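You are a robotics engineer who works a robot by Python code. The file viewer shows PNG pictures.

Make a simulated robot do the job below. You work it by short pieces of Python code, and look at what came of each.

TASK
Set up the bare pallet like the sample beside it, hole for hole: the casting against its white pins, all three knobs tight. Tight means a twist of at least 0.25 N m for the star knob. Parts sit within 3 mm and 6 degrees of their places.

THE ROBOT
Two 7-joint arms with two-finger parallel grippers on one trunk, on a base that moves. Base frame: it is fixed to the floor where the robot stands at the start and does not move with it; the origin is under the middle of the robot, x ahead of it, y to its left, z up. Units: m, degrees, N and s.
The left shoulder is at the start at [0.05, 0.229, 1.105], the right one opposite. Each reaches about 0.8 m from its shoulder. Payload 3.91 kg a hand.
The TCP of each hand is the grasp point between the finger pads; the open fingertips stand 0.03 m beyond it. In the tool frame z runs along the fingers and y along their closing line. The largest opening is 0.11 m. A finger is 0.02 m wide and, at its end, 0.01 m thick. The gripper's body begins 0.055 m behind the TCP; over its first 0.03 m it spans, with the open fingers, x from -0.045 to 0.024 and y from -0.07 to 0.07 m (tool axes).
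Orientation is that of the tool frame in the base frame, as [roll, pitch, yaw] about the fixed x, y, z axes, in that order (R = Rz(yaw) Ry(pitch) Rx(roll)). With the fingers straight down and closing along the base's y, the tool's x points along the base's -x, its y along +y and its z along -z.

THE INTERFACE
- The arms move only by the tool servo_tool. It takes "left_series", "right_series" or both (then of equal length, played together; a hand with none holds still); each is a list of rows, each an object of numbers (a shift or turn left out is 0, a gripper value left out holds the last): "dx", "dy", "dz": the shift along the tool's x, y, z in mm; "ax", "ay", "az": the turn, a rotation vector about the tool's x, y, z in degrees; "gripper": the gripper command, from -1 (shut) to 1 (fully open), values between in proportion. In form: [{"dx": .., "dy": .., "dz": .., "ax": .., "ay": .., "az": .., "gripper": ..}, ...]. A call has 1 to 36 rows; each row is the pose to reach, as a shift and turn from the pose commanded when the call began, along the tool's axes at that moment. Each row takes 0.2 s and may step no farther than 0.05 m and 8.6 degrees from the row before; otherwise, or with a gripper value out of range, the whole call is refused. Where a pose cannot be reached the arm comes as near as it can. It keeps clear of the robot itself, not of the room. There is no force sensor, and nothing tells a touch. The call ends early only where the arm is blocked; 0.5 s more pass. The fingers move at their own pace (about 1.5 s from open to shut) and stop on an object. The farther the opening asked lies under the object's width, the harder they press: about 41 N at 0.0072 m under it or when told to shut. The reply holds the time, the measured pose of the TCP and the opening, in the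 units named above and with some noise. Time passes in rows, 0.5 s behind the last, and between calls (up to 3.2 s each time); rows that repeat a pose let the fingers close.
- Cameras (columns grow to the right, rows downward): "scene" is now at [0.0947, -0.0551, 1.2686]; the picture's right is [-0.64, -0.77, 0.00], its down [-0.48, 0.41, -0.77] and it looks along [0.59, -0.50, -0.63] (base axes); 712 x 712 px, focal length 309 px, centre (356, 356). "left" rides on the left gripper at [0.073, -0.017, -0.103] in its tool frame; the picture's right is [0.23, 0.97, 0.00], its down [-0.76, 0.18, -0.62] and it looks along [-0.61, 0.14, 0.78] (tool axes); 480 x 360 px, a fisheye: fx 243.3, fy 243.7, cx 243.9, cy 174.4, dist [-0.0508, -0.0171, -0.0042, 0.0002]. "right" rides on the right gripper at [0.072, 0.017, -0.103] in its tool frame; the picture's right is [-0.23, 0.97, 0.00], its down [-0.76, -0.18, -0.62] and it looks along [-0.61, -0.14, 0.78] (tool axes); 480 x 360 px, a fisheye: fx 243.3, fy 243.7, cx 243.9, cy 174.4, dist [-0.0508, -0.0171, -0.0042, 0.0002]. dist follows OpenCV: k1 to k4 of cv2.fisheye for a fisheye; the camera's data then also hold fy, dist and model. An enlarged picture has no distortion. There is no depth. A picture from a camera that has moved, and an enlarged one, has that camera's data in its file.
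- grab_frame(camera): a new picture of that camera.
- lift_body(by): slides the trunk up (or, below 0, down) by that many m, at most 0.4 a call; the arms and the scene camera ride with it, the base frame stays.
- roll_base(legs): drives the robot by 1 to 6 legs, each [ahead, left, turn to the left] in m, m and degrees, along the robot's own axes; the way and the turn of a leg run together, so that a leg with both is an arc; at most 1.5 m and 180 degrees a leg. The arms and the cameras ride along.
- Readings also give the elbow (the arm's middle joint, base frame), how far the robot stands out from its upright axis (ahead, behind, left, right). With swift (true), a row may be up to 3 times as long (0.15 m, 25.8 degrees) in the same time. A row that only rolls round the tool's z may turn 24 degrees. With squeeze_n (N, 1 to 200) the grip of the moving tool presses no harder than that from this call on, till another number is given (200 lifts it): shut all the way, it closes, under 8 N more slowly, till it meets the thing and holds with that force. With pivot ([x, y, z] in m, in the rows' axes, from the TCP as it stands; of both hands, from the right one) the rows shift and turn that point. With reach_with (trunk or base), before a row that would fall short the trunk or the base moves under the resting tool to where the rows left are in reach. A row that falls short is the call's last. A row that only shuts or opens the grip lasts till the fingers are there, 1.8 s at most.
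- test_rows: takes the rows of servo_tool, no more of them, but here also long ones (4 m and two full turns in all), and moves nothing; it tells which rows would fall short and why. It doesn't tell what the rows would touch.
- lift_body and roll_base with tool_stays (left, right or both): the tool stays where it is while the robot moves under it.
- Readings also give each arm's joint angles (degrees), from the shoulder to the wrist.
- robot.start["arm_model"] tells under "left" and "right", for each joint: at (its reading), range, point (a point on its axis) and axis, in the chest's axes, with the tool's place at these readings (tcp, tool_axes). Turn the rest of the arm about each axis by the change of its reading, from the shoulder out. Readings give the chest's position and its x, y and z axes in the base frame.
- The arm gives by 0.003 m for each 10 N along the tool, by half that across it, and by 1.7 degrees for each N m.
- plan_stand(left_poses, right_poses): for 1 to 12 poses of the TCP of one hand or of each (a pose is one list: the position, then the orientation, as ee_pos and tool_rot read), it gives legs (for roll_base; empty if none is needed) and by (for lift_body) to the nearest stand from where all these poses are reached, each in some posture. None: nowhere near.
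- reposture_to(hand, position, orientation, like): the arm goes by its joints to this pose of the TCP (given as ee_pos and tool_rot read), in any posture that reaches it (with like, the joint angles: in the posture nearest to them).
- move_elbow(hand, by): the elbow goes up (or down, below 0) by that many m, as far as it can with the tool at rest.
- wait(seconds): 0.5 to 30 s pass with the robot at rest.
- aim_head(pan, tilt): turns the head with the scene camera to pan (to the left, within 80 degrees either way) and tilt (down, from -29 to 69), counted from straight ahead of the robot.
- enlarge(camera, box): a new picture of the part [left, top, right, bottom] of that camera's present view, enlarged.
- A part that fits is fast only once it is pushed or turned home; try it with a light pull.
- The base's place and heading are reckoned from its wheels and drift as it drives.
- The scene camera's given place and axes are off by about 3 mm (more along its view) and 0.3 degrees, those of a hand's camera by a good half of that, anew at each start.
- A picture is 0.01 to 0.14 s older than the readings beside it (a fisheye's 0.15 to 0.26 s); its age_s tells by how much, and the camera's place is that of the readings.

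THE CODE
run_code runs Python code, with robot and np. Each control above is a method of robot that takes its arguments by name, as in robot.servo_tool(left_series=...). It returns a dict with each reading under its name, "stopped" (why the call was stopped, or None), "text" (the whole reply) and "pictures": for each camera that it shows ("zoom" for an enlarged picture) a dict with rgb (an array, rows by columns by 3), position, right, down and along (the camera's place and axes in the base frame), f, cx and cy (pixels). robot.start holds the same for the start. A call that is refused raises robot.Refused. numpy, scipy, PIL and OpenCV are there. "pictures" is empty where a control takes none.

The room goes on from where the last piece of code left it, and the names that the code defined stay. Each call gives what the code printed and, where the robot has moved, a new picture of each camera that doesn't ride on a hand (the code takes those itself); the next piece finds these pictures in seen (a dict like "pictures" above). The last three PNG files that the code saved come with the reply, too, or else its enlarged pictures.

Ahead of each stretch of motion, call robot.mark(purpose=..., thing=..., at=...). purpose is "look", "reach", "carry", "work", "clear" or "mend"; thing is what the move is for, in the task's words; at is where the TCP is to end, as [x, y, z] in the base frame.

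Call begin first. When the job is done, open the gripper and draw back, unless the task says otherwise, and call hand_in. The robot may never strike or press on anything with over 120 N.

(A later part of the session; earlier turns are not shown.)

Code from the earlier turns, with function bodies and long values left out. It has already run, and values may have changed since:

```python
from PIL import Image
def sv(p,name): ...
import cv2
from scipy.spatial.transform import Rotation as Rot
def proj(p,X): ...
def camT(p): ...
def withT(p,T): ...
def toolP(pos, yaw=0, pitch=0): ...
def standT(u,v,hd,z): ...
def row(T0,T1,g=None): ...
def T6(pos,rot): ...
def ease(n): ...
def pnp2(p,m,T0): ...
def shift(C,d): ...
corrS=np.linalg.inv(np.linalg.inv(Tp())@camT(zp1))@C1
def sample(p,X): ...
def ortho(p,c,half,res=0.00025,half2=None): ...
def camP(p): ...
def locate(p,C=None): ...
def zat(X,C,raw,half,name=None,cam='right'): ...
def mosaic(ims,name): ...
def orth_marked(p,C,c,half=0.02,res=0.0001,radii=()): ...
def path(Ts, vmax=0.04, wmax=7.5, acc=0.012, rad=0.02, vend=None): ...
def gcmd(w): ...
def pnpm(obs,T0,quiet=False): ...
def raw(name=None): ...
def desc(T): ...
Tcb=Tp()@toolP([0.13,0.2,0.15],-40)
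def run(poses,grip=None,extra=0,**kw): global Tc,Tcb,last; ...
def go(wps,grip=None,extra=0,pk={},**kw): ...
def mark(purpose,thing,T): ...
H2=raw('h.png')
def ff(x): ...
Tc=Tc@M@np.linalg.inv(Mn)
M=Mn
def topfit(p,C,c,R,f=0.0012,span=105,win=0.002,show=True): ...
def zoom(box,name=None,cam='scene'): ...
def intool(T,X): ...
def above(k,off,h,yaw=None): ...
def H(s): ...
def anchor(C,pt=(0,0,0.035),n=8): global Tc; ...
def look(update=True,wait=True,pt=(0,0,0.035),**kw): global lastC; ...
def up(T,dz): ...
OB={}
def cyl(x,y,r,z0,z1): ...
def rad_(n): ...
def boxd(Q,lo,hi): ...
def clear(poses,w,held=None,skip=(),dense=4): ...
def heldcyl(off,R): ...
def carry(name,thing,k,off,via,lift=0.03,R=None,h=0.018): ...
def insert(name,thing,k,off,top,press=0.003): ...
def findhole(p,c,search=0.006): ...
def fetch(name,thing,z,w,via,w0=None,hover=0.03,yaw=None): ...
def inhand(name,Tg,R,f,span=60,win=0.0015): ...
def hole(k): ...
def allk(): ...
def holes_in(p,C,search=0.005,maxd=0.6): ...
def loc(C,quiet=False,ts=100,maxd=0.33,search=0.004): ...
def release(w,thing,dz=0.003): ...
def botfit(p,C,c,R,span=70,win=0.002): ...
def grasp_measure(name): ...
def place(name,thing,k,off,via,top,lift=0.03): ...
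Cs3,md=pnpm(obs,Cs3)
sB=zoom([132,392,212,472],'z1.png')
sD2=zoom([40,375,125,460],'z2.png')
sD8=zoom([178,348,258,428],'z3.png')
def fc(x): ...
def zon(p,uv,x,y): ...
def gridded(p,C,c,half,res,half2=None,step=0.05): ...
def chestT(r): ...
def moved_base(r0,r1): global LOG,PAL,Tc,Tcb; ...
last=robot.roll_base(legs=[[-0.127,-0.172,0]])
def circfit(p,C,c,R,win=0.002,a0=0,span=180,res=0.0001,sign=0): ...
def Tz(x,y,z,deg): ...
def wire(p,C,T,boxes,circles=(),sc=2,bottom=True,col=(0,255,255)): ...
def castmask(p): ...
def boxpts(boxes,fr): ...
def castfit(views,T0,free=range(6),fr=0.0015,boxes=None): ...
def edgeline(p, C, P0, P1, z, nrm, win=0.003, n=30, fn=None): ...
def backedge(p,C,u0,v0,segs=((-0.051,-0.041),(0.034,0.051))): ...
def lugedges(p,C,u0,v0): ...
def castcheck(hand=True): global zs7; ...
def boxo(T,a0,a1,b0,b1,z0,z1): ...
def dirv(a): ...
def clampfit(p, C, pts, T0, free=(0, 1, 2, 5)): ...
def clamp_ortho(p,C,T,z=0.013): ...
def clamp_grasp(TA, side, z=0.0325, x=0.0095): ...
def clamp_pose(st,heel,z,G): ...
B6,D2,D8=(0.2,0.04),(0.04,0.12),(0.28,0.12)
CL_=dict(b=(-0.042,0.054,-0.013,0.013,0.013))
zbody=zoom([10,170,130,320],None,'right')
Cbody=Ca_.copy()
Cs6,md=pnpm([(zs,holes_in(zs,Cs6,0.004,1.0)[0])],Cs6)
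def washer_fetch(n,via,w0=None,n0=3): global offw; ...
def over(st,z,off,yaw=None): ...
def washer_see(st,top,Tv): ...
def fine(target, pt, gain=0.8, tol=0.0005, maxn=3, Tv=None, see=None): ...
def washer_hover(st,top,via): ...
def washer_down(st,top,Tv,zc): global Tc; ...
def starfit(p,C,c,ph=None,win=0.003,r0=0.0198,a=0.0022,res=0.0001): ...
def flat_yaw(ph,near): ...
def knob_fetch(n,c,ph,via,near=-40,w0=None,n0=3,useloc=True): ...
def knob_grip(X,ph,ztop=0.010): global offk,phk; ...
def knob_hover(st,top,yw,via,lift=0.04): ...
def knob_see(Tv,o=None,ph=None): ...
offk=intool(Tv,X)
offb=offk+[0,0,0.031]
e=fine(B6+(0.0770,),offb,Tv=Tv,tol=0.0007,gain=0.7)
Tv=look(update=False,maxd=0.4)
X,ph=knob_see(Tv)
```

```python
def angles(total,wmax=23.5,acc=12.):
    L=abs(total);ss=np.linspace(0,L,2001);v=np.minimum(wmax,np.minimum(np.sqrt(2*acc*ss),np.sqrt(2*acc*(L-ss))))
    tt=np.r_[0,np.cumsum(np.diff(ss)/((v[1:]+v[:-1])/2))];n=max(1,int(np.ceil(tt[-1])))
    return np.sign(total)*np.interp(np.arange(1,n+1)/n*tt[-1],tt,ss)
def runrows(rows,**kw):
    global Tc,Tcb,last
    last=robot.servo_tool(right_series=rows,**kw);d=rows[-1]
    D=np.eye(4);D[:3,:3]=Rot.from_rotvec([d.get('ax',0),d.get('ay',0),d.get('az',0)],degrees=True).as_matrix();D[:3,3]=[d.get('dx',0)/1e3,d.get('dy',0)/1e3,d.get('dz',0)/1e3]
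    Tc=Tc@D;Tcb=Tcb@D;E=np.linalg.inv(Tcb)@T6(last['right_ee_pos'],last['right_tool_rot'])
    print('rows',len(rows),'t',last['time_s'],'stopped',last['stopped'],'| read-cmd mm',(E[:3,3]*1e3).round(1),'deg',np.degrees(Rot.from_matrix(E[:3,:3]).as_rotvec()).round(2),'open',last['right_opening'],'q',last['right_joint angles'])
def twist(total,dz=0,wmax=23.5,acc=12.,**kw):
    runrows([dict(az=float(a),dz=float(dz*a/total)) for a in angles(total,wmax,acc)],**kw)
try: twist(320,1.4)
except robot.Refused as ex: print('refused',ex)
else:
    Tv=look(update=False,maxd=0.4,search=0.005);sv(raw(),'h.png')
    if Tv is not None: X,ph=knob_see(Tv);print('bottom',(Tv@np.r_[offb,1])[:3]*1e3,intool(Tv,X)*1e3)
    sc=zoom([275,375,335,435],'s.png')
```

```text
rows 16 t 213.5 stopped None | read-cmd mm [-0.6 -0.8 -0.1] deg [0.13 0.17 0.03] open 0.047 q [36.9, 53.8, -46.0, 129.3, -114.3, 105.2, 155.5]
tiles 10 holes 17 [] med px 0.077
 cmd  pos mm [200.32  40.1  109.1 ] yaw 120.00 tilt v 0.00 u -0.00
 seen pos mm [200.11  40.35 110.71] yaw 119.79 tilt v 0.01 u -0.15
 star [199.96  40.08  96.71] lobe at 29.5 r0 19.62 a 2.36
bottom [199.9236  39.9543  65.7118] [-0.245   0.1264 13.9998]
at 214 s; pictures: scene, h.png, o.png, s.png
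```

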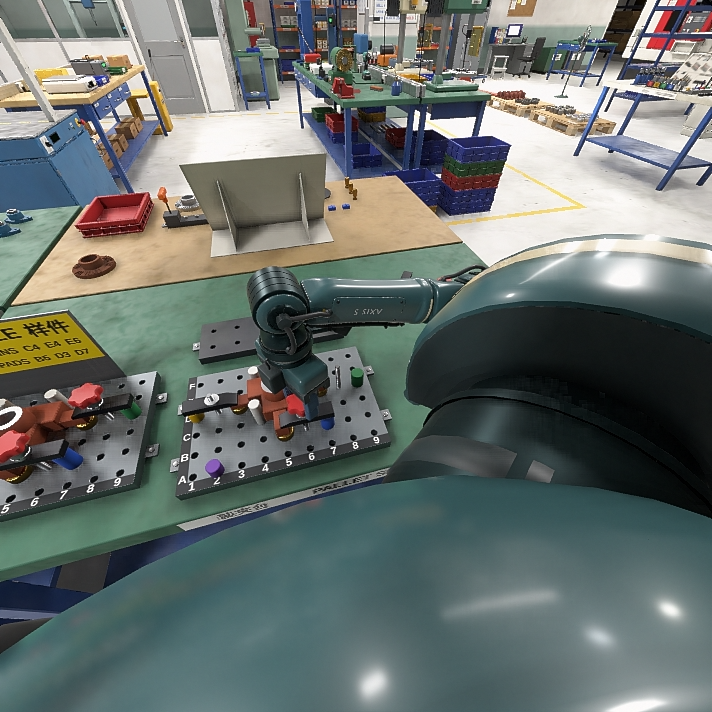

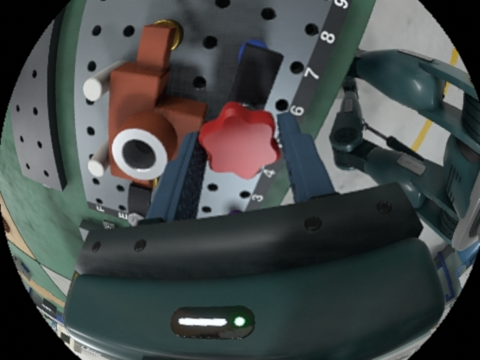

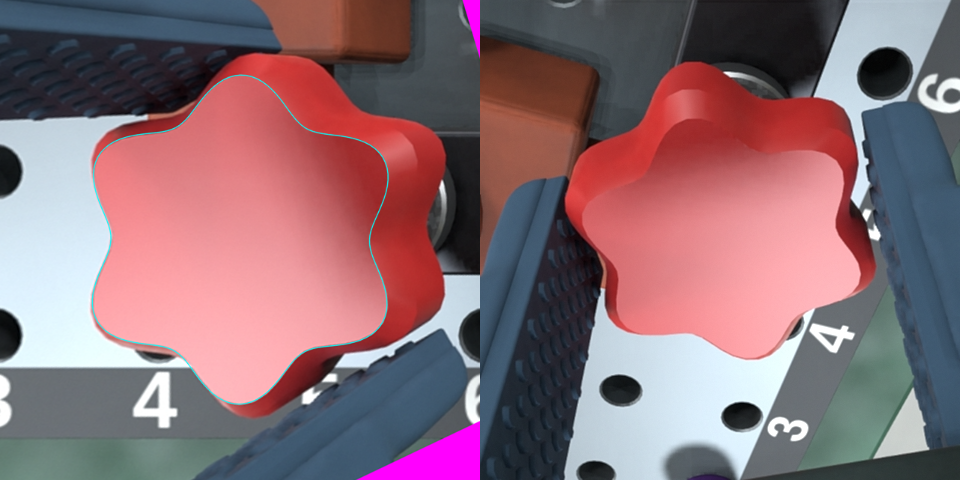

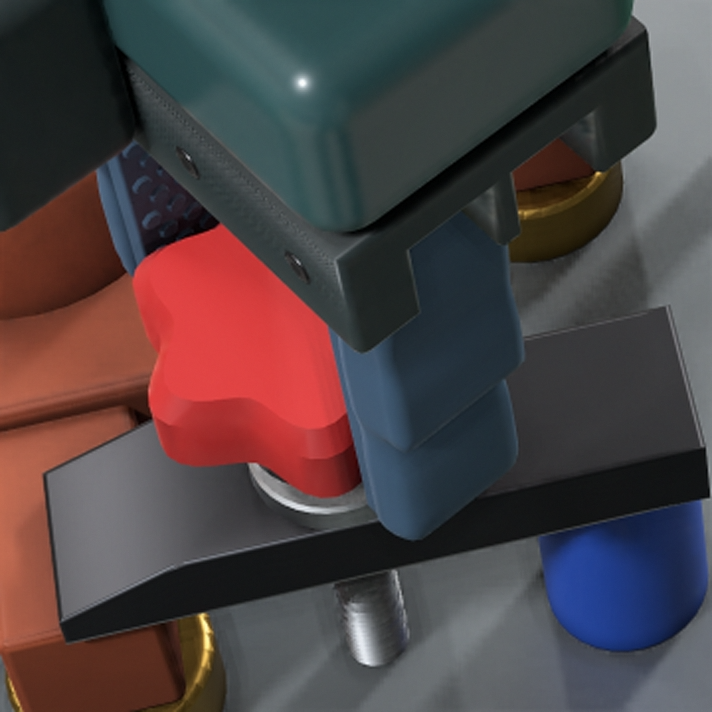

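```python
for p_,c_ in [(sB,(0.2,0.04,0.092)),(sD2,(0.04,0.12,0.076)),(sD8,(0.28,0.12,0.084))]:
    X_,_,_=starfit(p_,Cs3,c_,r0=0.0196,a=0.00235);q_=withT(p_,Cs3);print(zon(q_,proj(q_,X_)[0],*c_[:2])*1e3)
def cycle(back,fwd,relax=0.0,sq=18,pitch=1.5):
    rows=[]
    if relax: rows.append(dict(dz=-relax))
    rows.append(dict(dz=-relax,gripper=gcmd(0.060)))
    rows+=[dict(dz=-relax,az=float(a)) for a in angles(-back)]
    rows.append(dict(dz=-relax,az=-back,gripper=-1))
    if fwd: rows+=[dict(dz=float(-relax+pitch*a/360),az=float(a-back)) for a in angles(fwd)]
    runrows(rows,squeeze_n=sq)
def knob_state(st):
    global ph_last
    Tv=look(update=False,maxd=0.4,search=0.005)
    yawof=lambda T:Rot.from_matrix(T[:3,:3]@toolP([0,0,0])[:3,:3].T).as_euler('zyx',degrees=True)[0]
    g=zat((Tv@np.r_[offk,1])[:3],Tv@M,H2,60);X,ph,im=starfit(g,Tv@M,(Tv@np.r_[offk,1])[:3],win=0.002,r0=0.0196,a=0.00235)
    q_=withT(g,Tv@M);zt=zon(q_,proj(q_,X)[0],*st)
    print(' knob top z',round(zt[2]*1e3,2),'| star rel tool',round((ph-yawof(Tv))%60,1),'| yaw lag',round((yawof(Tv)-yawof(Tc)+180)%360-180,2),'| elbow',last['right_elbow'])
    mosaic([cv2.resize(im,(480,480)),g['rgb']],'o.png');return zt[2],ph
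knob_state(B6) if False else None
cycle(320,320,relax=1.5);z1_,ph=knob_state(B6)
if z1_>0.0945:
    cycle(320,320);z1_,ph=knob_state(B6)
sc=zoom([275,375,335,435],'s.png')
```

```text
star [199.65  40.5   92.  ] lobe at 30.0 r0 19.61 a 2.36
[200.0091  40.0065  92.6392]
 star [ 39.51 120.41  76.  ] lobe at 30.2 r0 19.69 a 2.29
[ 39.9491 119.951   76.4944]
 star [279.73 120.64  84.  ] lobe at 29.9 r0 19.67 a 2.39
[279.9788 119.9918  84.6845]
rows 35 t 222.7 stopped None | read-cmd mm [-0.2 -1.   1.5] deg [0.23 0.07 0.13] open 0.049 q [35.9, 53.5, -45.2, 129.3, -115.0, 105.4, 155.4]
tiles 10 holes 17 [] med px 0.093
 cmd  pos mm [200.32  40.1  109.27] yaw 120.00 tilt v 0.00 u -0.00
 seen pos mm [200.32  40.35 109.65] yaw 119.82 tilt v 0.06 u -0.06
 star [200.02  39.94  95.65] lobe at 9.8 r0 19.6 a 2.34
 knob top z 95.64 | star rel tool 10.0 | yaw lag -0.18 | elbow [0.3514, -0.4653, 1.0456]
rows 34 t 231.6 stopped None | read-cmd mm [-0.4 -0.3  1.1] deg [ 0.23 -0.13  0.03] open 0.049 q [36.1, 54.0, -45.7, 129.2, -114.8, 104.6, 155.1]
tiles 10 holes 16 [] med px 0.109
 cmd  pos mm [200.32  40.1  107.93] yaw 120.00 tilt v 0.00 u -0.00
 seen pos mm [200.47  40.45 108.2 ] yaw 119.64 tilt v 0.18 u -0.17
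 star [199.98  39.97  94.2 ] lobe at 49.2 r0 19.56 a 2.36
 knob top z 94.25 | star rel tool 49.6 | yaw lag -0.36 | elbow [0.3478, -0.4649, 1.0483]
at 232 s; pictures: scene, o.png, s.png
```

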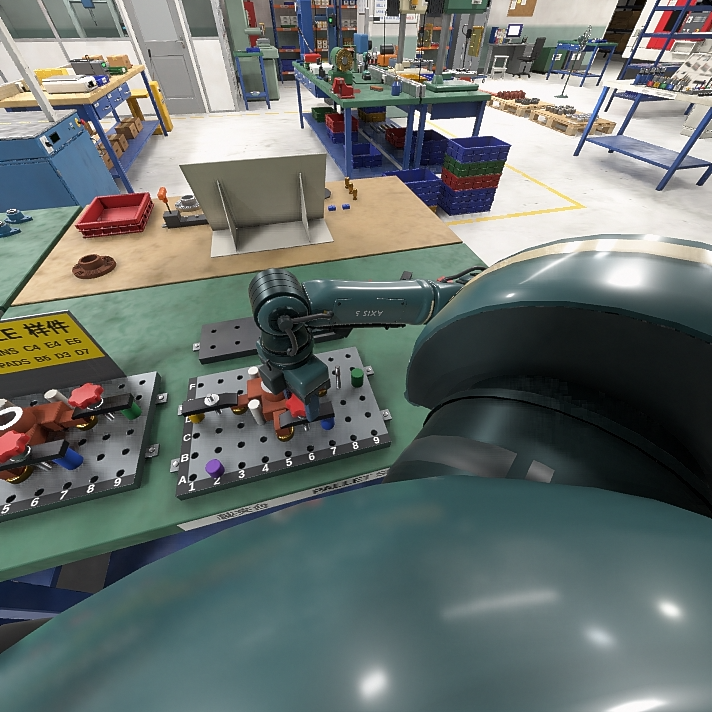

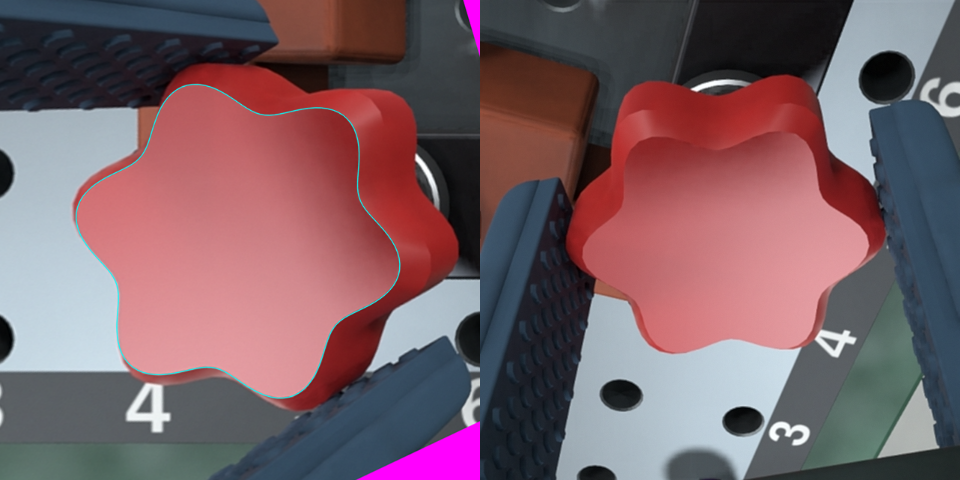

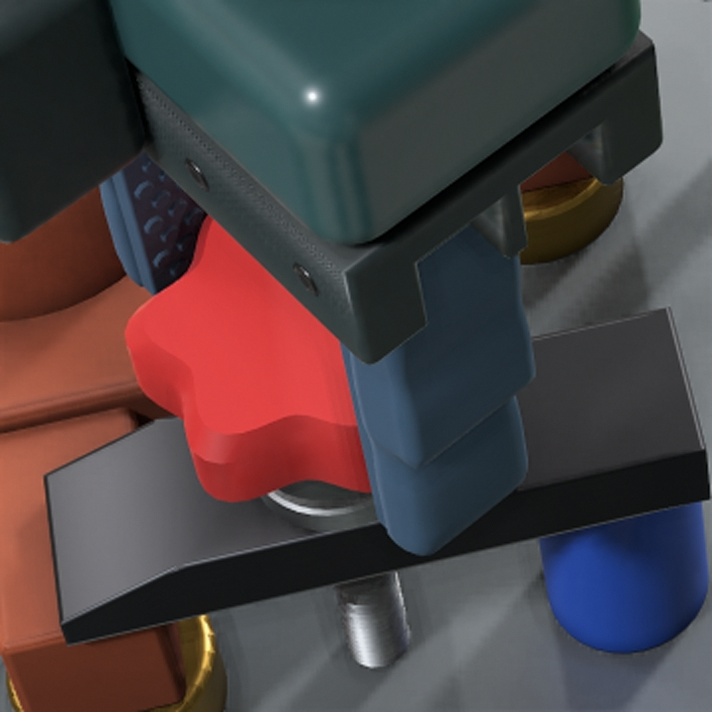

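```python
cycle(320,320);z1_,ph=knob_state(B6)
sc=zoom([275,375,335,435],'s.png')
```

```text
rows 34 t 240.5 stopped None | read-cmd mm [-0.7  0.3  1.5] deg [0.03 0.07 0.23] open 0.0473 q [36.8, 54.1, -46.8, 129.1, -114.8, 104.3, 155.7]
tiles 10 holes 17 [] med px 0.111
 cmd  pos mm [200.32  40.1  106.6 ] yaw 120.00 tilt v 0.00 u -0.00
 seen pos mm [200.35  40.37 106.14] yaw 119.66 tilt v -0.02 u -0.13
 star [199.57  39.85  92.14] lobe at 28.9 r0 19.69 a 2.37
 knob top z 92.83 | star rel tool 29.3 | yaw lag -0.34 | elbow [0.3483, -0.4659, 1.052]
at 241 s; pictures: scene, o.png, s.png
```

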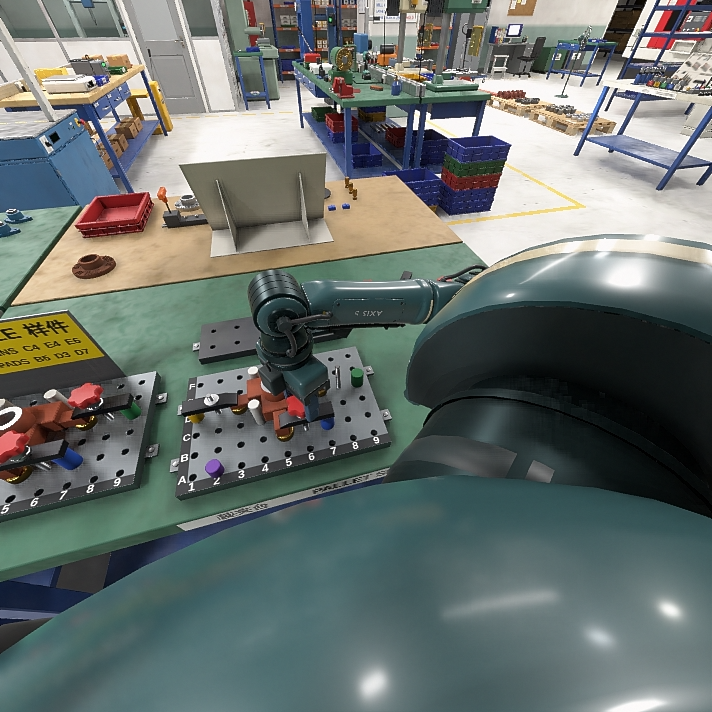

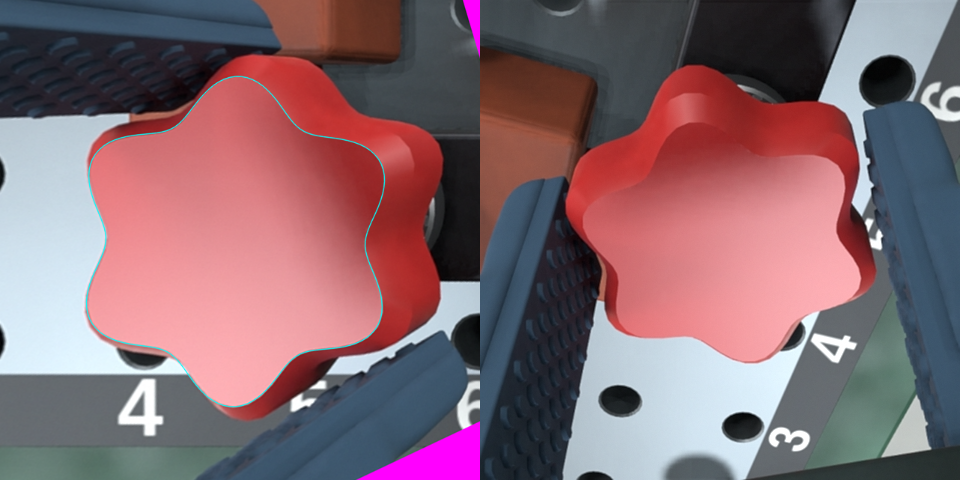

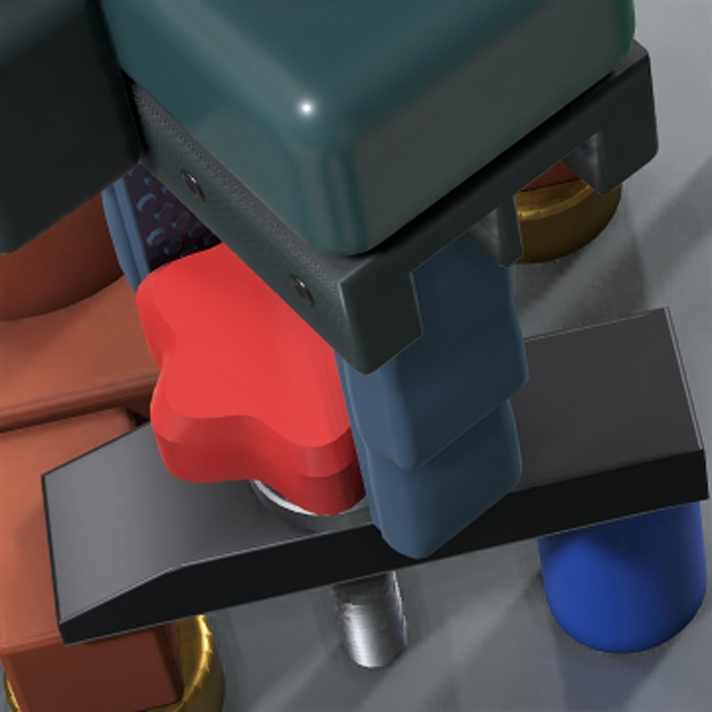

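```python
cycle(240,0)
z1_,ph0=knob_state(B6)
def snug(st,ph0,step=40,n=5):
    for i in range(n):
        twist(step,1.5*step/360,wmax=12,acc=8);z_,ph=knob_state(st);moved=(ph0-ph+5)%60-5;print(' knob turned',round(moved,1),'of',step);ph0=ph
        if abs(moved-step)>1.5: break
    return ph0
ph0=snug(B6,ph0)
sc=zoom([275,375,335,435],'s.png')
```

```text
rows 15 t 245.7 stopped None | read-cmd mm [0.2 2.1 0.9] deg [-0.06 -0.06 -0.27] open 0.0475 q [54.2, 60.4, -67.3, 129.1, -108.9, 93.3, -80.5]
tiles 11 holes 16 [] med px 0.2
 cmd  pos mm [200.32  40.1  106.6 ] yaw -0.00 tilt v 0.00 u -0.00
 seen pos mm [200.36  39.99 106.62] yaw 0.16 tilt v 0.34 u 0.11
 star [200.12  39.96  92.62] lobe at 29.4 r0 19.66 a 2.38
 knob top z 92.61 | star rel tool 29.3 | yaw lag 0.16 | elbow [0.3658, -0.4785, 1.1082]
rows 5 t 247.5 stopped None | read-cmd mm [1.5 1.5 0.8] deg [-0.21  0.02 -0.37] open 0.0474 q [52.6, 60.0, -65.4, 129.1, -109.4, 94.2, -40.9]
tiles 12 holes 18 ['pad2', 'pad1', 'yellow'] med px 0.149
 cmd  pos mm [200.32  40.1  106.43] yaw -40.00 tilt v 0.00 u -0.00
 seen pos mm [200.37  40.05 106.49] yaw -39.70 tilt v 0.21 u 0.15
 star [200.15  40.12  92.49] lobe at 49.5 r0 19.63 a 2.36
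 knob top z 92.78 | star rel tool 29.2 | yaw lag 0.3 | elbow [0.3651, -0.479, 1.1037]
 knob turned 39.9 of 40
rows 5 t 249.6 stopped None | read-cmd mm [2.2 0.2 0.8] deg [-0.15 -0.05 -0.07] open 0.0474 q [49.5, 59.1, -61.8, 129.1, -110.2, 96.0, -1.2]
tiles 10 holes 20 ['pad2', 'pad3', 'pin2', 'green', 'purple'] med px 0.234
 cmd  pos mm [200.32  40.1  106.27] yaw -80.00 tilt v 0.00 u -0.00
 seen pos mm [200.38  39.87 106.39] yaw -80.01 tilt v 0.07 u 0.03
 star [200.26  39.99  92.39] lobe at 9.3 r0 19.62 a 2.36
 knob top z 92.79 | star rel tool 29.3 | yaw lag -0.01 | elbow [0.3652, -0.4782, 1.0911]
 knob turned 40.2 of 40
rows 5 t 251.3 stopped None | read-cmd mm [ 1.8 -1.2  0.9] deg [ 0.02  0.09 -0.27] open 0.0474 q [46.2, 58.3, -58.0, 129.1, -111.1, 97.7, 37.7]
tiles 9 holes 14 [] med px 0.121
 cmd  pos mm [200.32  40.1  106.1 ] yaw -120.00 tilt v 0.00 u -0.00
 seen pos mm [200.34  39.57 106.  ] yaw -119.68 tilt v 0.10 u 0.07
 star [200.25  39.78  92.  ] lobe at 29.6 r0 19.55 a 2.34
 knob top z 92.52 | star rel tool 29.3 | yaw lag 0.32 | elbow [0.3618, -0.4774, 1.0855]
 knob turned 39.6 of 40
rows 5 t 253.2 stopped None | read-cmd mm [-0.4 -2.   2.2] deg [ 0.14  0.24 -0.27] open 0.0474 q [43.9, 57.5, -55.6, 129.1, -112.0, 99.0, 77.3]
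tiles 11 holes 12 [] med px 0.107
 cmd  pos mm [200.32  40.1  105.93] yaw -160.00 tilt v 0.00 u -0.00
 seen pos mm [199.99  39.75 105.86] yaw -159.85 tilt v 0.03 u -0.05
 star [200.03  39.89  91.86] lobe at 49.6 r0 19.57 a 2.37
 knob top z 92.04 | star rel tool 29.5 | yaw lag 0.15 | elbow [0.3582, -0.4761, 1.0769]
 knob turned 40.0 of 40
rows 5 t 255.0 stopped None | read-cmd mm [-1.5 -1.1  1.4] deg [ 0.08 -0.03 -1.17] open 0.0473 q [40.3, 56.0, -51.4, 129.1, -113.3, 101.3, 115.6]
tiles 12 holes 16 [] med px 0.09
 cmd  pos mm [200.32  40.1  105.77] yaw 160.00 tilt v 0.00 u -0.00
 seen pos mm [199.45  39.04 105.83] yaw 160.99 tilt v 0.04 u -0.19
 star [199.82  39.88  91.83] lobe at 12.6 r0 19.63 a 2.36
 knob top z 92.13 | star rel tool 31.6 | yaw lag 0.99 | elbow [0.3562, -0.4675, 1.0645]
 knob turned 37.0 of 40
at 255 s; pictures: scene, o.png, s.png
```

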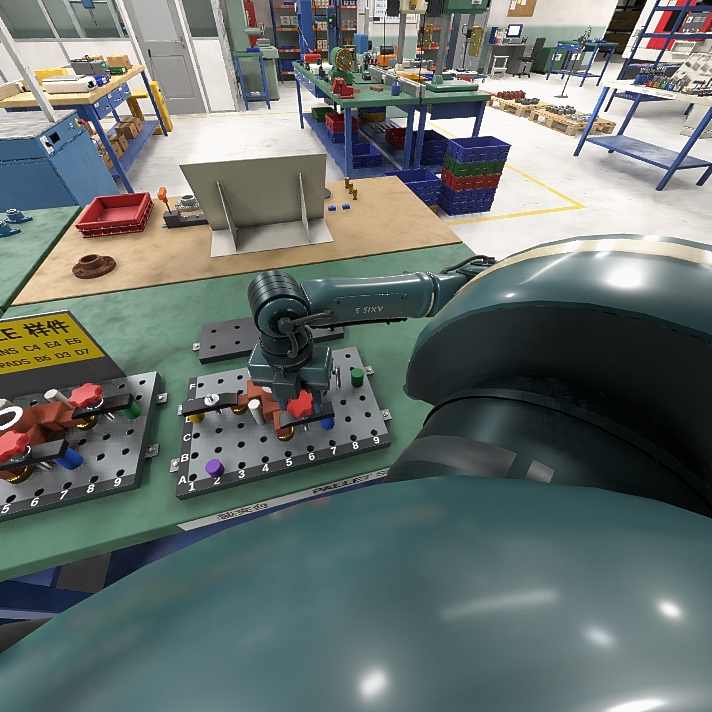

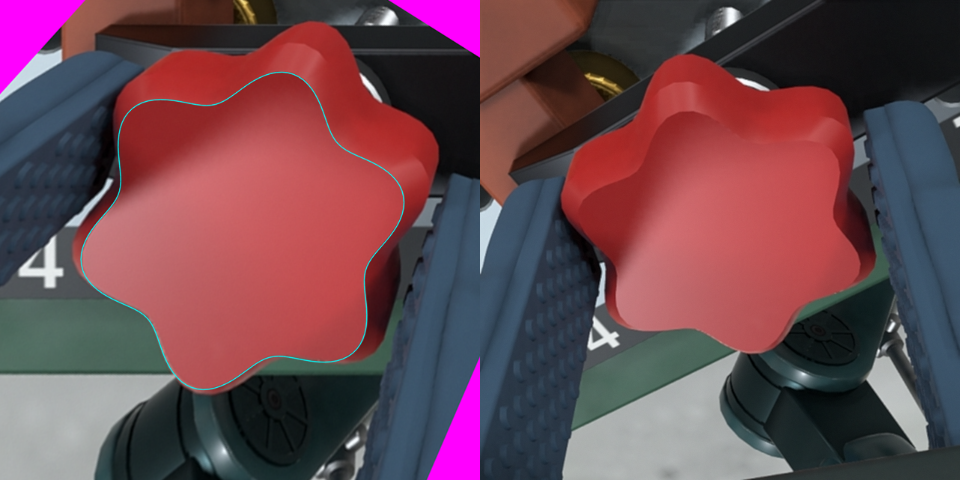

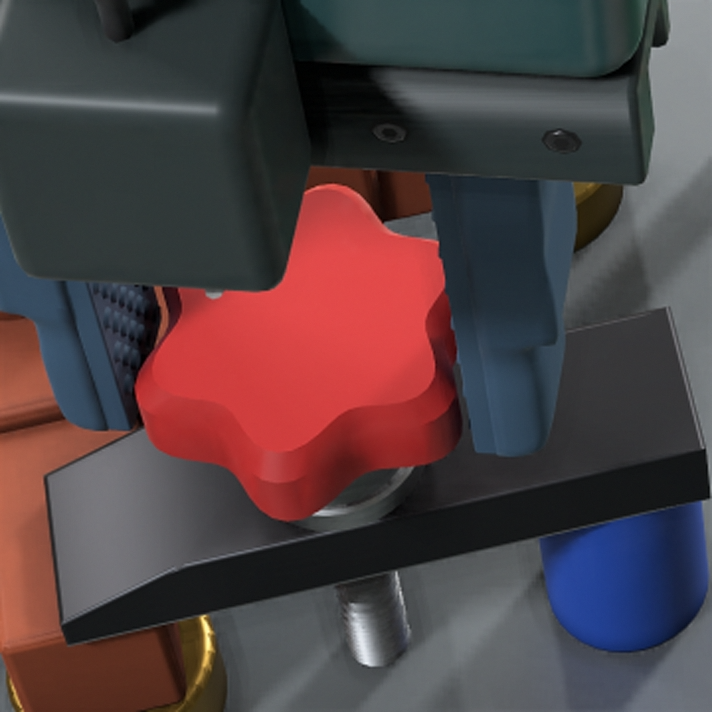

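```python
twist(20,0,wmax=6,acc=4);z_,ph=knob_state(B6);print(' knob turned',round((ph0-ph+5)%60-5,1));ph0=ph
sc=zoom([270,385,345,460]);Image.fromarray(wire(sc,Cs6,Tz(0.2,0.04,0.043,0),CL_.values(),sc=1.3)).save('s.png')
```

```text
rows 5 t 256.7 stopped None | read-cmd mm [-1.4 -0.3  2.1] deg [ 0.   -0.02 -0.57] open 0.0494 q [38.5, 55.1, -49.0, 128.9, -113.9, 102.7, 135.3]
tiles 9 holes 20 ['pad2', 'purple'] med px 0.116
 cmd  pos mm [200.32  40.1  105.77] yaw 140.00 tilt v 0.00 u -0.00
 seen pos mm [199.78  40.18 105.77] yaw 140.43 tilt v 0.01 u -0.33
 star [199.79  39.92  91.77] lobe at 10.8 r0 19.63 a 2.36
 knob top z 92.1 | star rel tool 50.4 | yaw lag 0.43 | elbow [0.3511, -0.4683, 1.06]
 knob turned 1.8
at 257 s; pictures: scene, o.png, s.png
```

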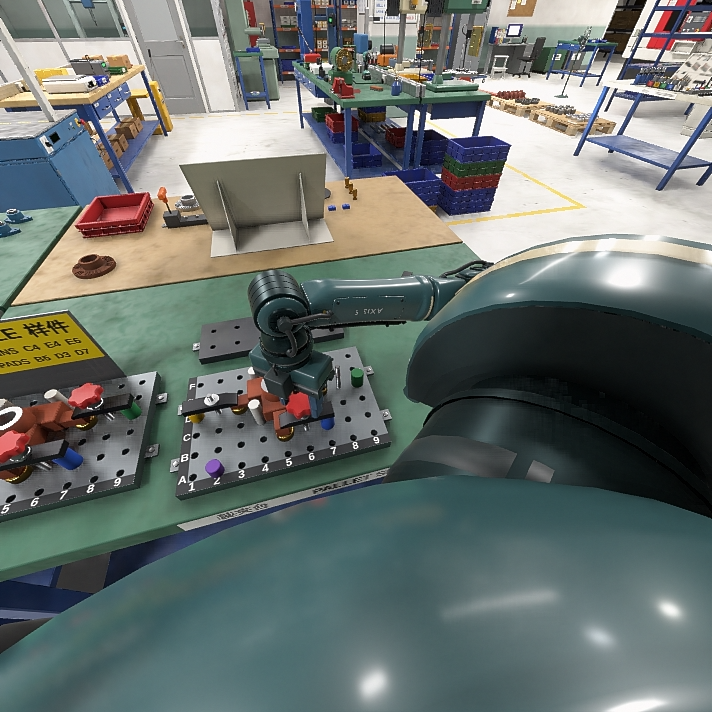

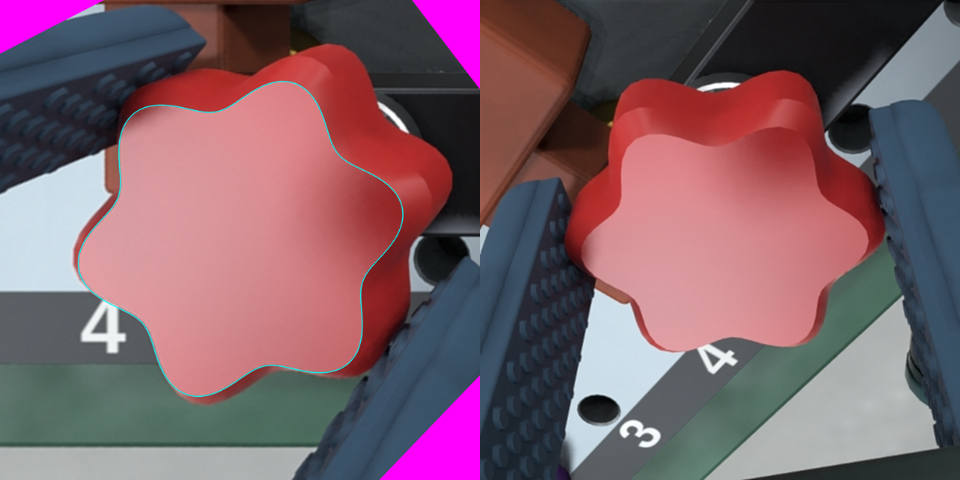

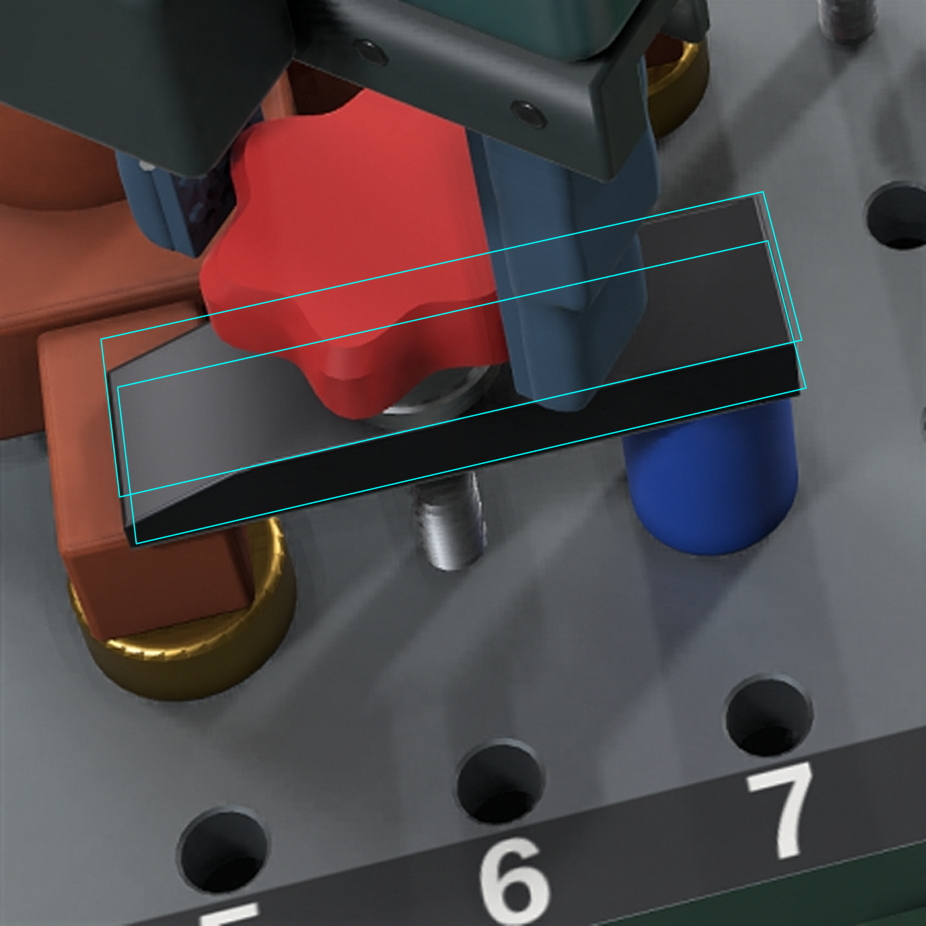

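```python
runrows([dict(gripper=-1)]+[dict(az=float(a)) for a in angles(10,4,3)],squeeze_n=36)
z_,ph=knob_state(B6);print(' knob turned',round((ph0-ph+5)%60-5,1));ph0=ph
```

```text
rows 5 t 258.4 stopped None | read-cmd mm [-1.3 -0.   2. ] deg [-0.08 -0.03 -1.07] open 0.048 q [37.6, 54.5, -47.9, 128.9, -114.3, 103.5, 144.6]
tiles 11 holes 15 [] med px 0.097
 cmd  pos mm [200.32  40.1  105.77] yaw 130.00 tilt v 0.00 u -0.00
 seen pos mm [199.97  40.29 105.9 ] yaw 130.88 tilt v -0.02 u -0.31
 star [199.81  39.88  91.9 ] lobe at 10.1 r0 19.64 a 2.34
 knob top z 92.25 | star rel tool 59.2 | yaw lag 0.88 | elbow [0.3504, -0.4681, 1.0563]
 knob turned 0.8
at 259 s; pictures: scene, o.png
```

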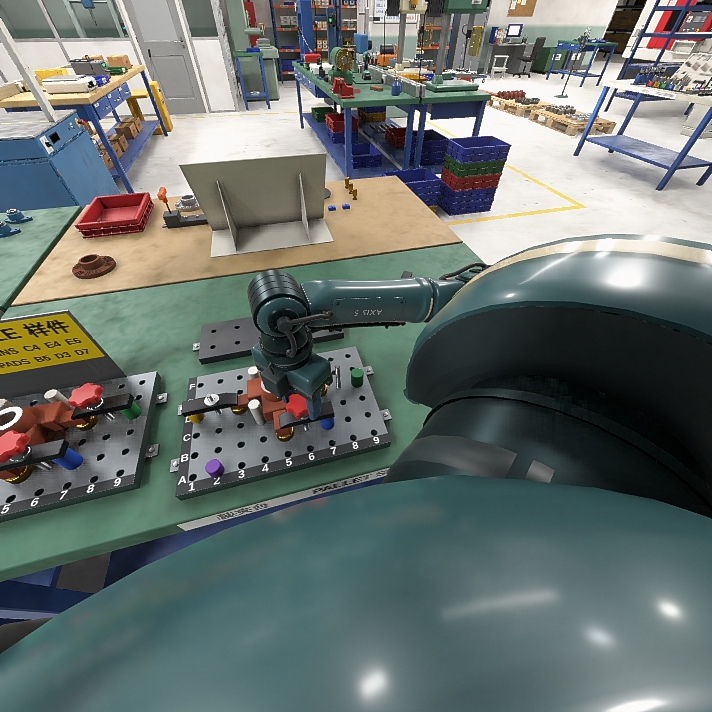

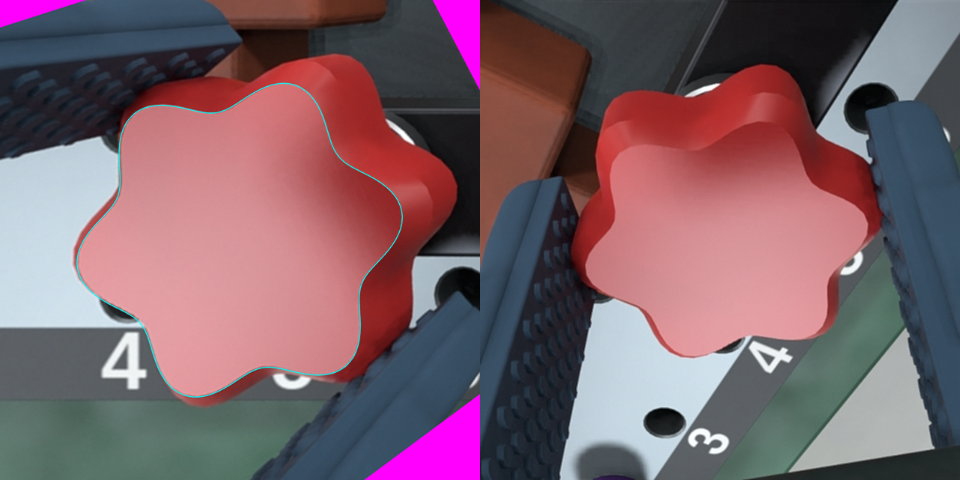

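```python
mark('clear','star knob',up(Tc,0.05))
runrows([dict(gripper=gcmd(0.062))],squeeze_n=200)
z_,ph=knob_state(B6);anchor(lastC);print(desc(Tc))
Hb=raw();Cb2=lastC.copy()
def sideview(p,C,u,vr=(-0.45,0.05),zr=(-0.6,0.2),res=0.001):
    V,Z=np.meshgrid(np.arange(vr[0],vr[1],res),np.arange(zr[1],zr[0],-res));X=np.stack([np.full_like(V,u),V,Z],-1);im=sample(withT(p,C),X).copy()
    for v in np.arange(-0.4,0.01,0.1): x=int((v-vr[0])/res);cv2.line(im,(x,0),(x,800),(255,255,0),1);cv2.putText(im,'%.1f'%v,(x+2,14),0,0.45,(255,255,0),1)
    for z in np.arange(-0.5,0.15,0.1): y=int((zr[1]-z)/res);cv2.line(im,(0,y),(500,y),(255,255,0),1);cv2.putText(im,'%.1f'%z,(2,y-2),0,0.45,(255,255,0),1)
    return im
print(Cbody[:3,3],Cb2[:3,3],np.linalg.inv(Tcb@np.linalg.inv(Tc))@np.r_[last['chest position'],1])
mosaic([sideview(zbody,Cbody,0.27),sideview(Hb,Cb2,0.22)],'o.png');sv(Hb,'h.png');sv(zbody,'b.png')
```

```text
rows 1 t 259.6 stopped None | read-cmd mm [-1.2 -0.1  2. ] deg [-0.08 -0.13  0.13] open 0.062 q [37.5, 54.5, -47.7, 128.9, -114.4, 103.6, 145.7]
tiles 11 holes 15 [] med px 0.108
 cmd  pos mm [200.32  40.1  105.77] yaw 130.00 tilt v 0.00 u -0.00
 seen pos mm [199.99  40.1  105.78] yaw 129.78 tilt v -0.02 u -0.27
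 star [199.82  39.77  91.78] lobe at 9.8 r0 19.62 a 2.35
 knob top z 92.18 | star rel tool 0.1 | yaw lag -0.22 | elbow [0.3513, -0.4647, 1.0561]
pos mm [200.    39.94 105.78] yaw 130.00 tilt v 0.00 u -0.00
[0.655  0.1002 0.1502] [0.2678 0.0725 0.2083] [ 0.2086 -0.367   0.3756  1.    ]
at 260 s; pictures: scene, o.png, h.png, b.png
```

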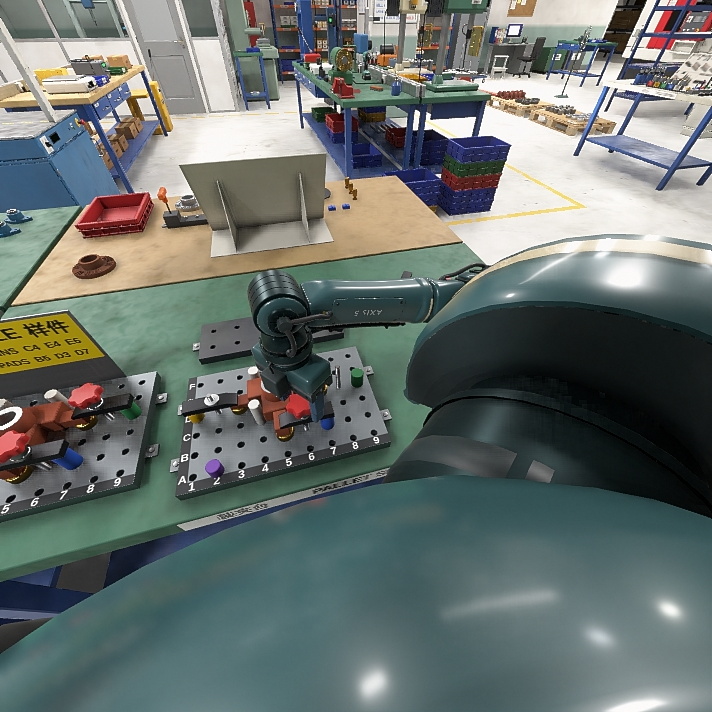

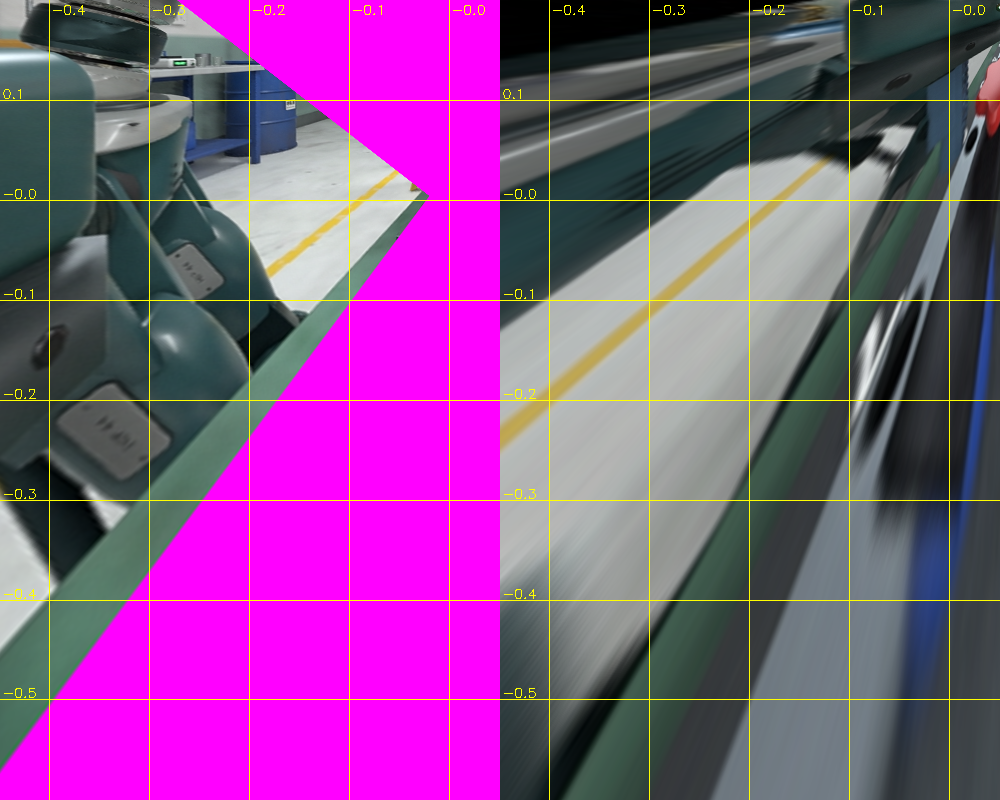

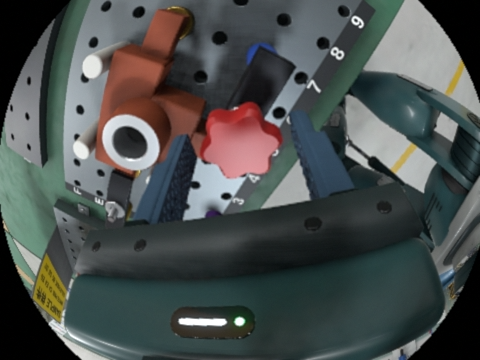

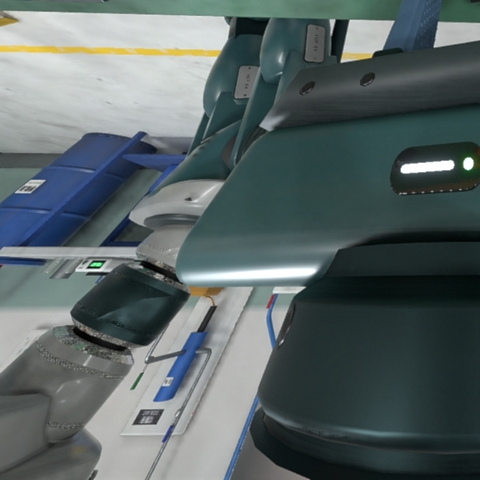

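```python
OB['kB6']=cyl(0.2,0.04,0.026,0.06,0.093)
T=toolP([0.24,0.11,0.145],-170);mark('clear','star knob',T)
P=path([Tc,up(Tc,0.035),T],acc=0.012,vmax=0.04,wmax=8.2,rad=0.012);clear(P,0.062)
run(P,grip=[0.062]*3+[0.042]*(len(P)-3))
r0=last;TC0=Tz(0.557,0.458,-0.02,55);mark('reach','clamp',clamp_grasp(TC0,1))
last=robot.roll_base(legs=[[0.0447,-0.119,0]]);print(last['stopped'],last['robot x, y, heading'],last['chest position']);moved_base(r0,last)
Tv=look(search=0.010,maxd=0.45);sv(raw(),'h.png')
print(np.linalg.inv(Tcb@np.linalg.inv(Tc))@np.r_[last['chest position'],1])
```

```text
clearance mm [('kB6', 5.0), ('boss', 11.8), ('clampB6', 21.6)]
rows 12 stopped None | read-cmd (tool) mm [ 0.5 -1.1  1.2] deg [ 0.05 -0.35  0.23] open 0.042 q [46.9, 66.6, -48.6, 121.4, -102.8, 98.9, 73.1] chest z 1.1992
stopped in leg 1: the robot was blocked (the scanner: something stands in the base's way); the commanded pose is now the measured one [0.1271, -0.1073, 11.0] [0.126, -0.1035, 1.1991]
tiles 10 holes 18 [] med px 0.09
 cmd  pos mm [283.01 175.13 145.  ] yaw -170.01 tilt v 0.00 u 0.00
 seen pos mm [285.42 174.87 145.07] yaw -170.38 tilt v -0.22 u -0.28
[ 0.25   -0.3008  0.3776  1.    ]
at 268 s; pictures: scene, h.png
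```

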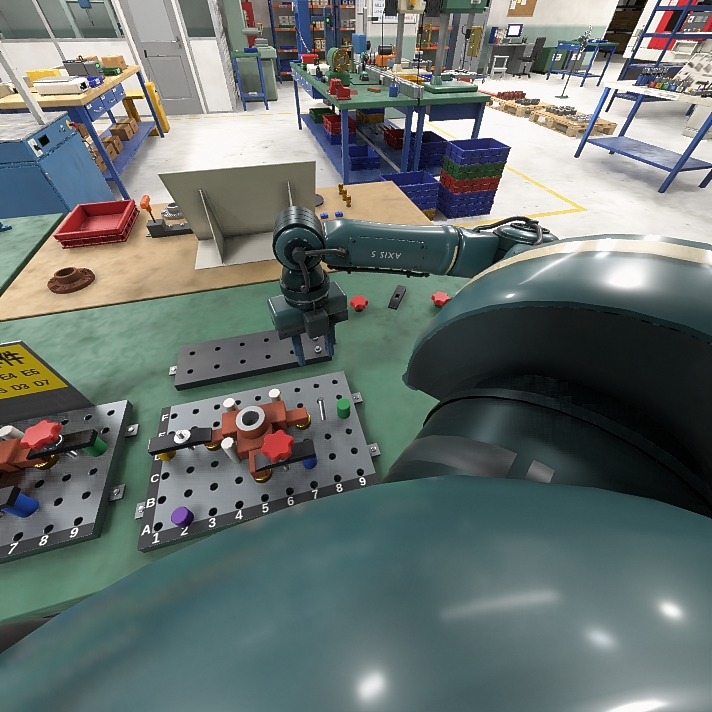

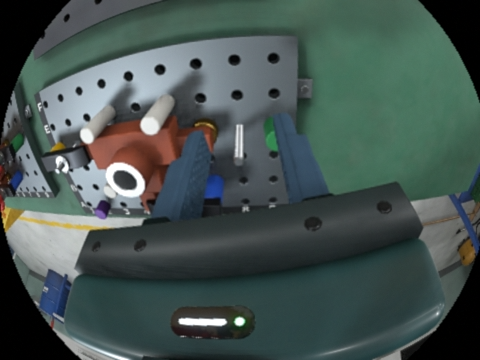

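```python
last=robot.lift_body(by=-0.055,tool_stays='right');print(last['stopped'],last['chest position'],last['right_ee_pos'],last['right_joint angles'])
Tv=look(search=0.006,maxd=0.45)
zs=zoom([130,365,390,560]);Cg=np.linalg.inv(Tcb@np.linalg.inv(Tc))@camT(zs)@corrS;Cs7,md=pnpm([(zs,holes_in(zs,Cg,0.008,1.0)[0])],Cg);Cs7,md=pnpm([(zs,holes_in(zs,Cs7,0.002,1.0)[0])],Cs7);print(md,Cs7[:3,3])
def clamp_grasp2(TA,pitch,x=0.0095):
    a=np.degrees(np.arctan2(TA[1,0],TA[0,0]));T=toolP([0,0,0],a-90,pitch)
    tip=TA[:3,3]+(x+0.001)*TA[:3,0]+[0,0,0.0042];T[:3,3]=tip-T[:3,2]*0.03;return T
Tt=clamp_grasp2(TC0,12);T=up(Tt,0.035)
P=path([Tc,toolP([0.42,0.31,0.125],-100,6),up(T,0.025),T],acc=0.012,vmax=0.04,wmax=8.2)
print(len(P),robot.test_rows(right_series=[row(Tc,x) for x in P+[Tt]])['text']);clear(P,0.042)
zf=zoom([340,260,470,340],'s.png')
```

```text
None [0.1266, -0.1047, 1.1437] [0.5502, -0.326, 0.9657] [53.8, 65.8, -45.0, 121.9, -95.9, 106.8, 75.0]
tiles 8 holes 17 [] med px 0.068
 cmd  pos mm [285.42 174.87 145.07] yaw -170.38 tilt v -0.22 u -0.28
 seen pos mm [285.44 174.57 145.03] yaw -170.37 tilt v -0.23 u -0.25
0.03338954807833881 [ 0.2575 -0.1961  0.4687]
21 every row is in reach
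 clearance mm [('k2', 54.3), ('k3', 58.7), ('sD8', 61.0)]
at 270 s; pictures: scene, s.png
```

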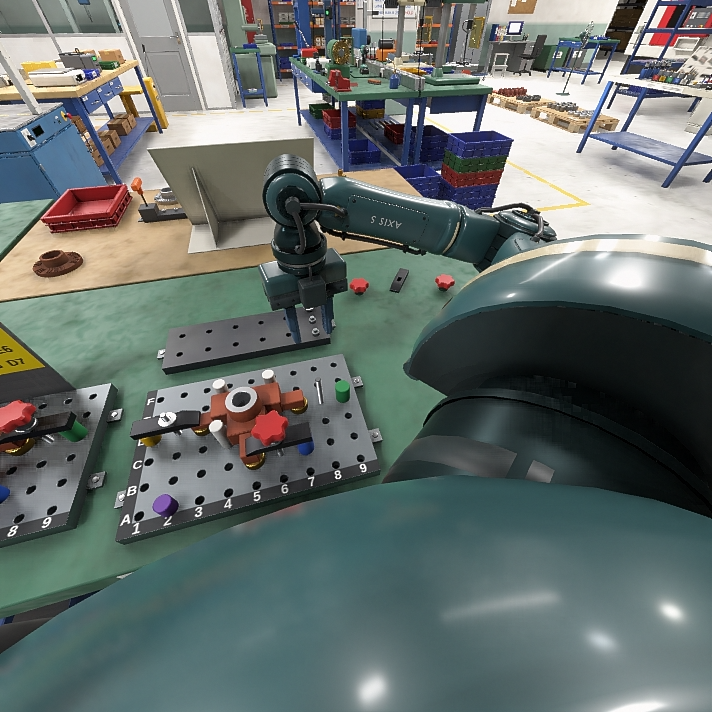

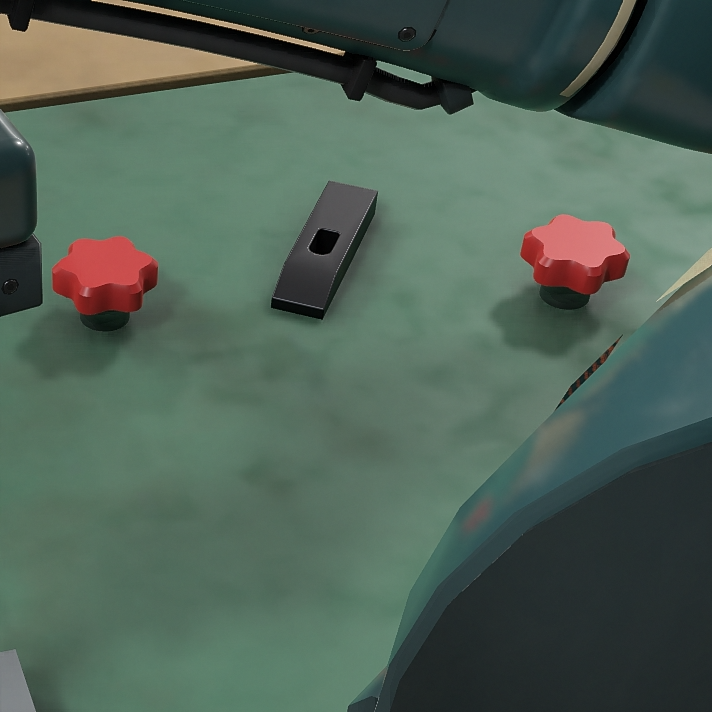

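```python
TC0=clampfit(zf,Cs7,dict(hl=(329,181),hr=(378,190),nl=(272,298),nr=(325,308),nlb=(271,308),nrb=(323,319)),TC0,free=(0,1,5))
K2,ph2,_=starfit(zoom([345,272,375,302]),Cs7,(0.44,0.44,0.010),win=0.008,r0=0.0196,a=0.00235);K3,ph3,_=starfit(zoom([430,268,460,298]),Cs7,(0.661,0.402,0.010),win=0.008,r0=0.0196,a=0.00235)
Tt=clamp_grasp2(TC0,12);T=up(Tt,0.035);mark('reach','clamp',Tt)
P=path([Tc,toolP([0.42,0.31,0.125],-100,6),up(T,0.025),T],acc=0.012,vmax=0.04,wmax=8.2)
tx=robot.test_rows(right_series=[row(Tc,x) for x in P+[Tt]])['text'];assert tx.startswith('every'),tx
run(P);robot.wait(seconds=0.5);sv(raw(),'h.png');ca=zoom([175,40,315,180],'ca.png','right')
```

```text
clamp [555.2  454.47 -20.  ] [ 0.    0.   53.63] res [-0.4 -0.8  0.1  0.6  0.1 -0.  -0.4  1.9  0.2 -1.4  0.4 -0.4]
 star [440.75 442.87  10.  ] lobe at 51.1 r0 19.61 a 2.34
 star [661.12 401.85  10.  ] lobe at 24.1 r0 19.65 a 2.35
rows 21 stopped None | read-cmd (tool) mm [-0.7 -1.9  2.3] deg [0.14 0.3  0.45] open 0.042 q [56.1, 66.5, -50.4, 46.1, -113.2, 78.7, -131.8] chest z 1.1436
at 275 s; pictures: scene, h.png, ca.png
```

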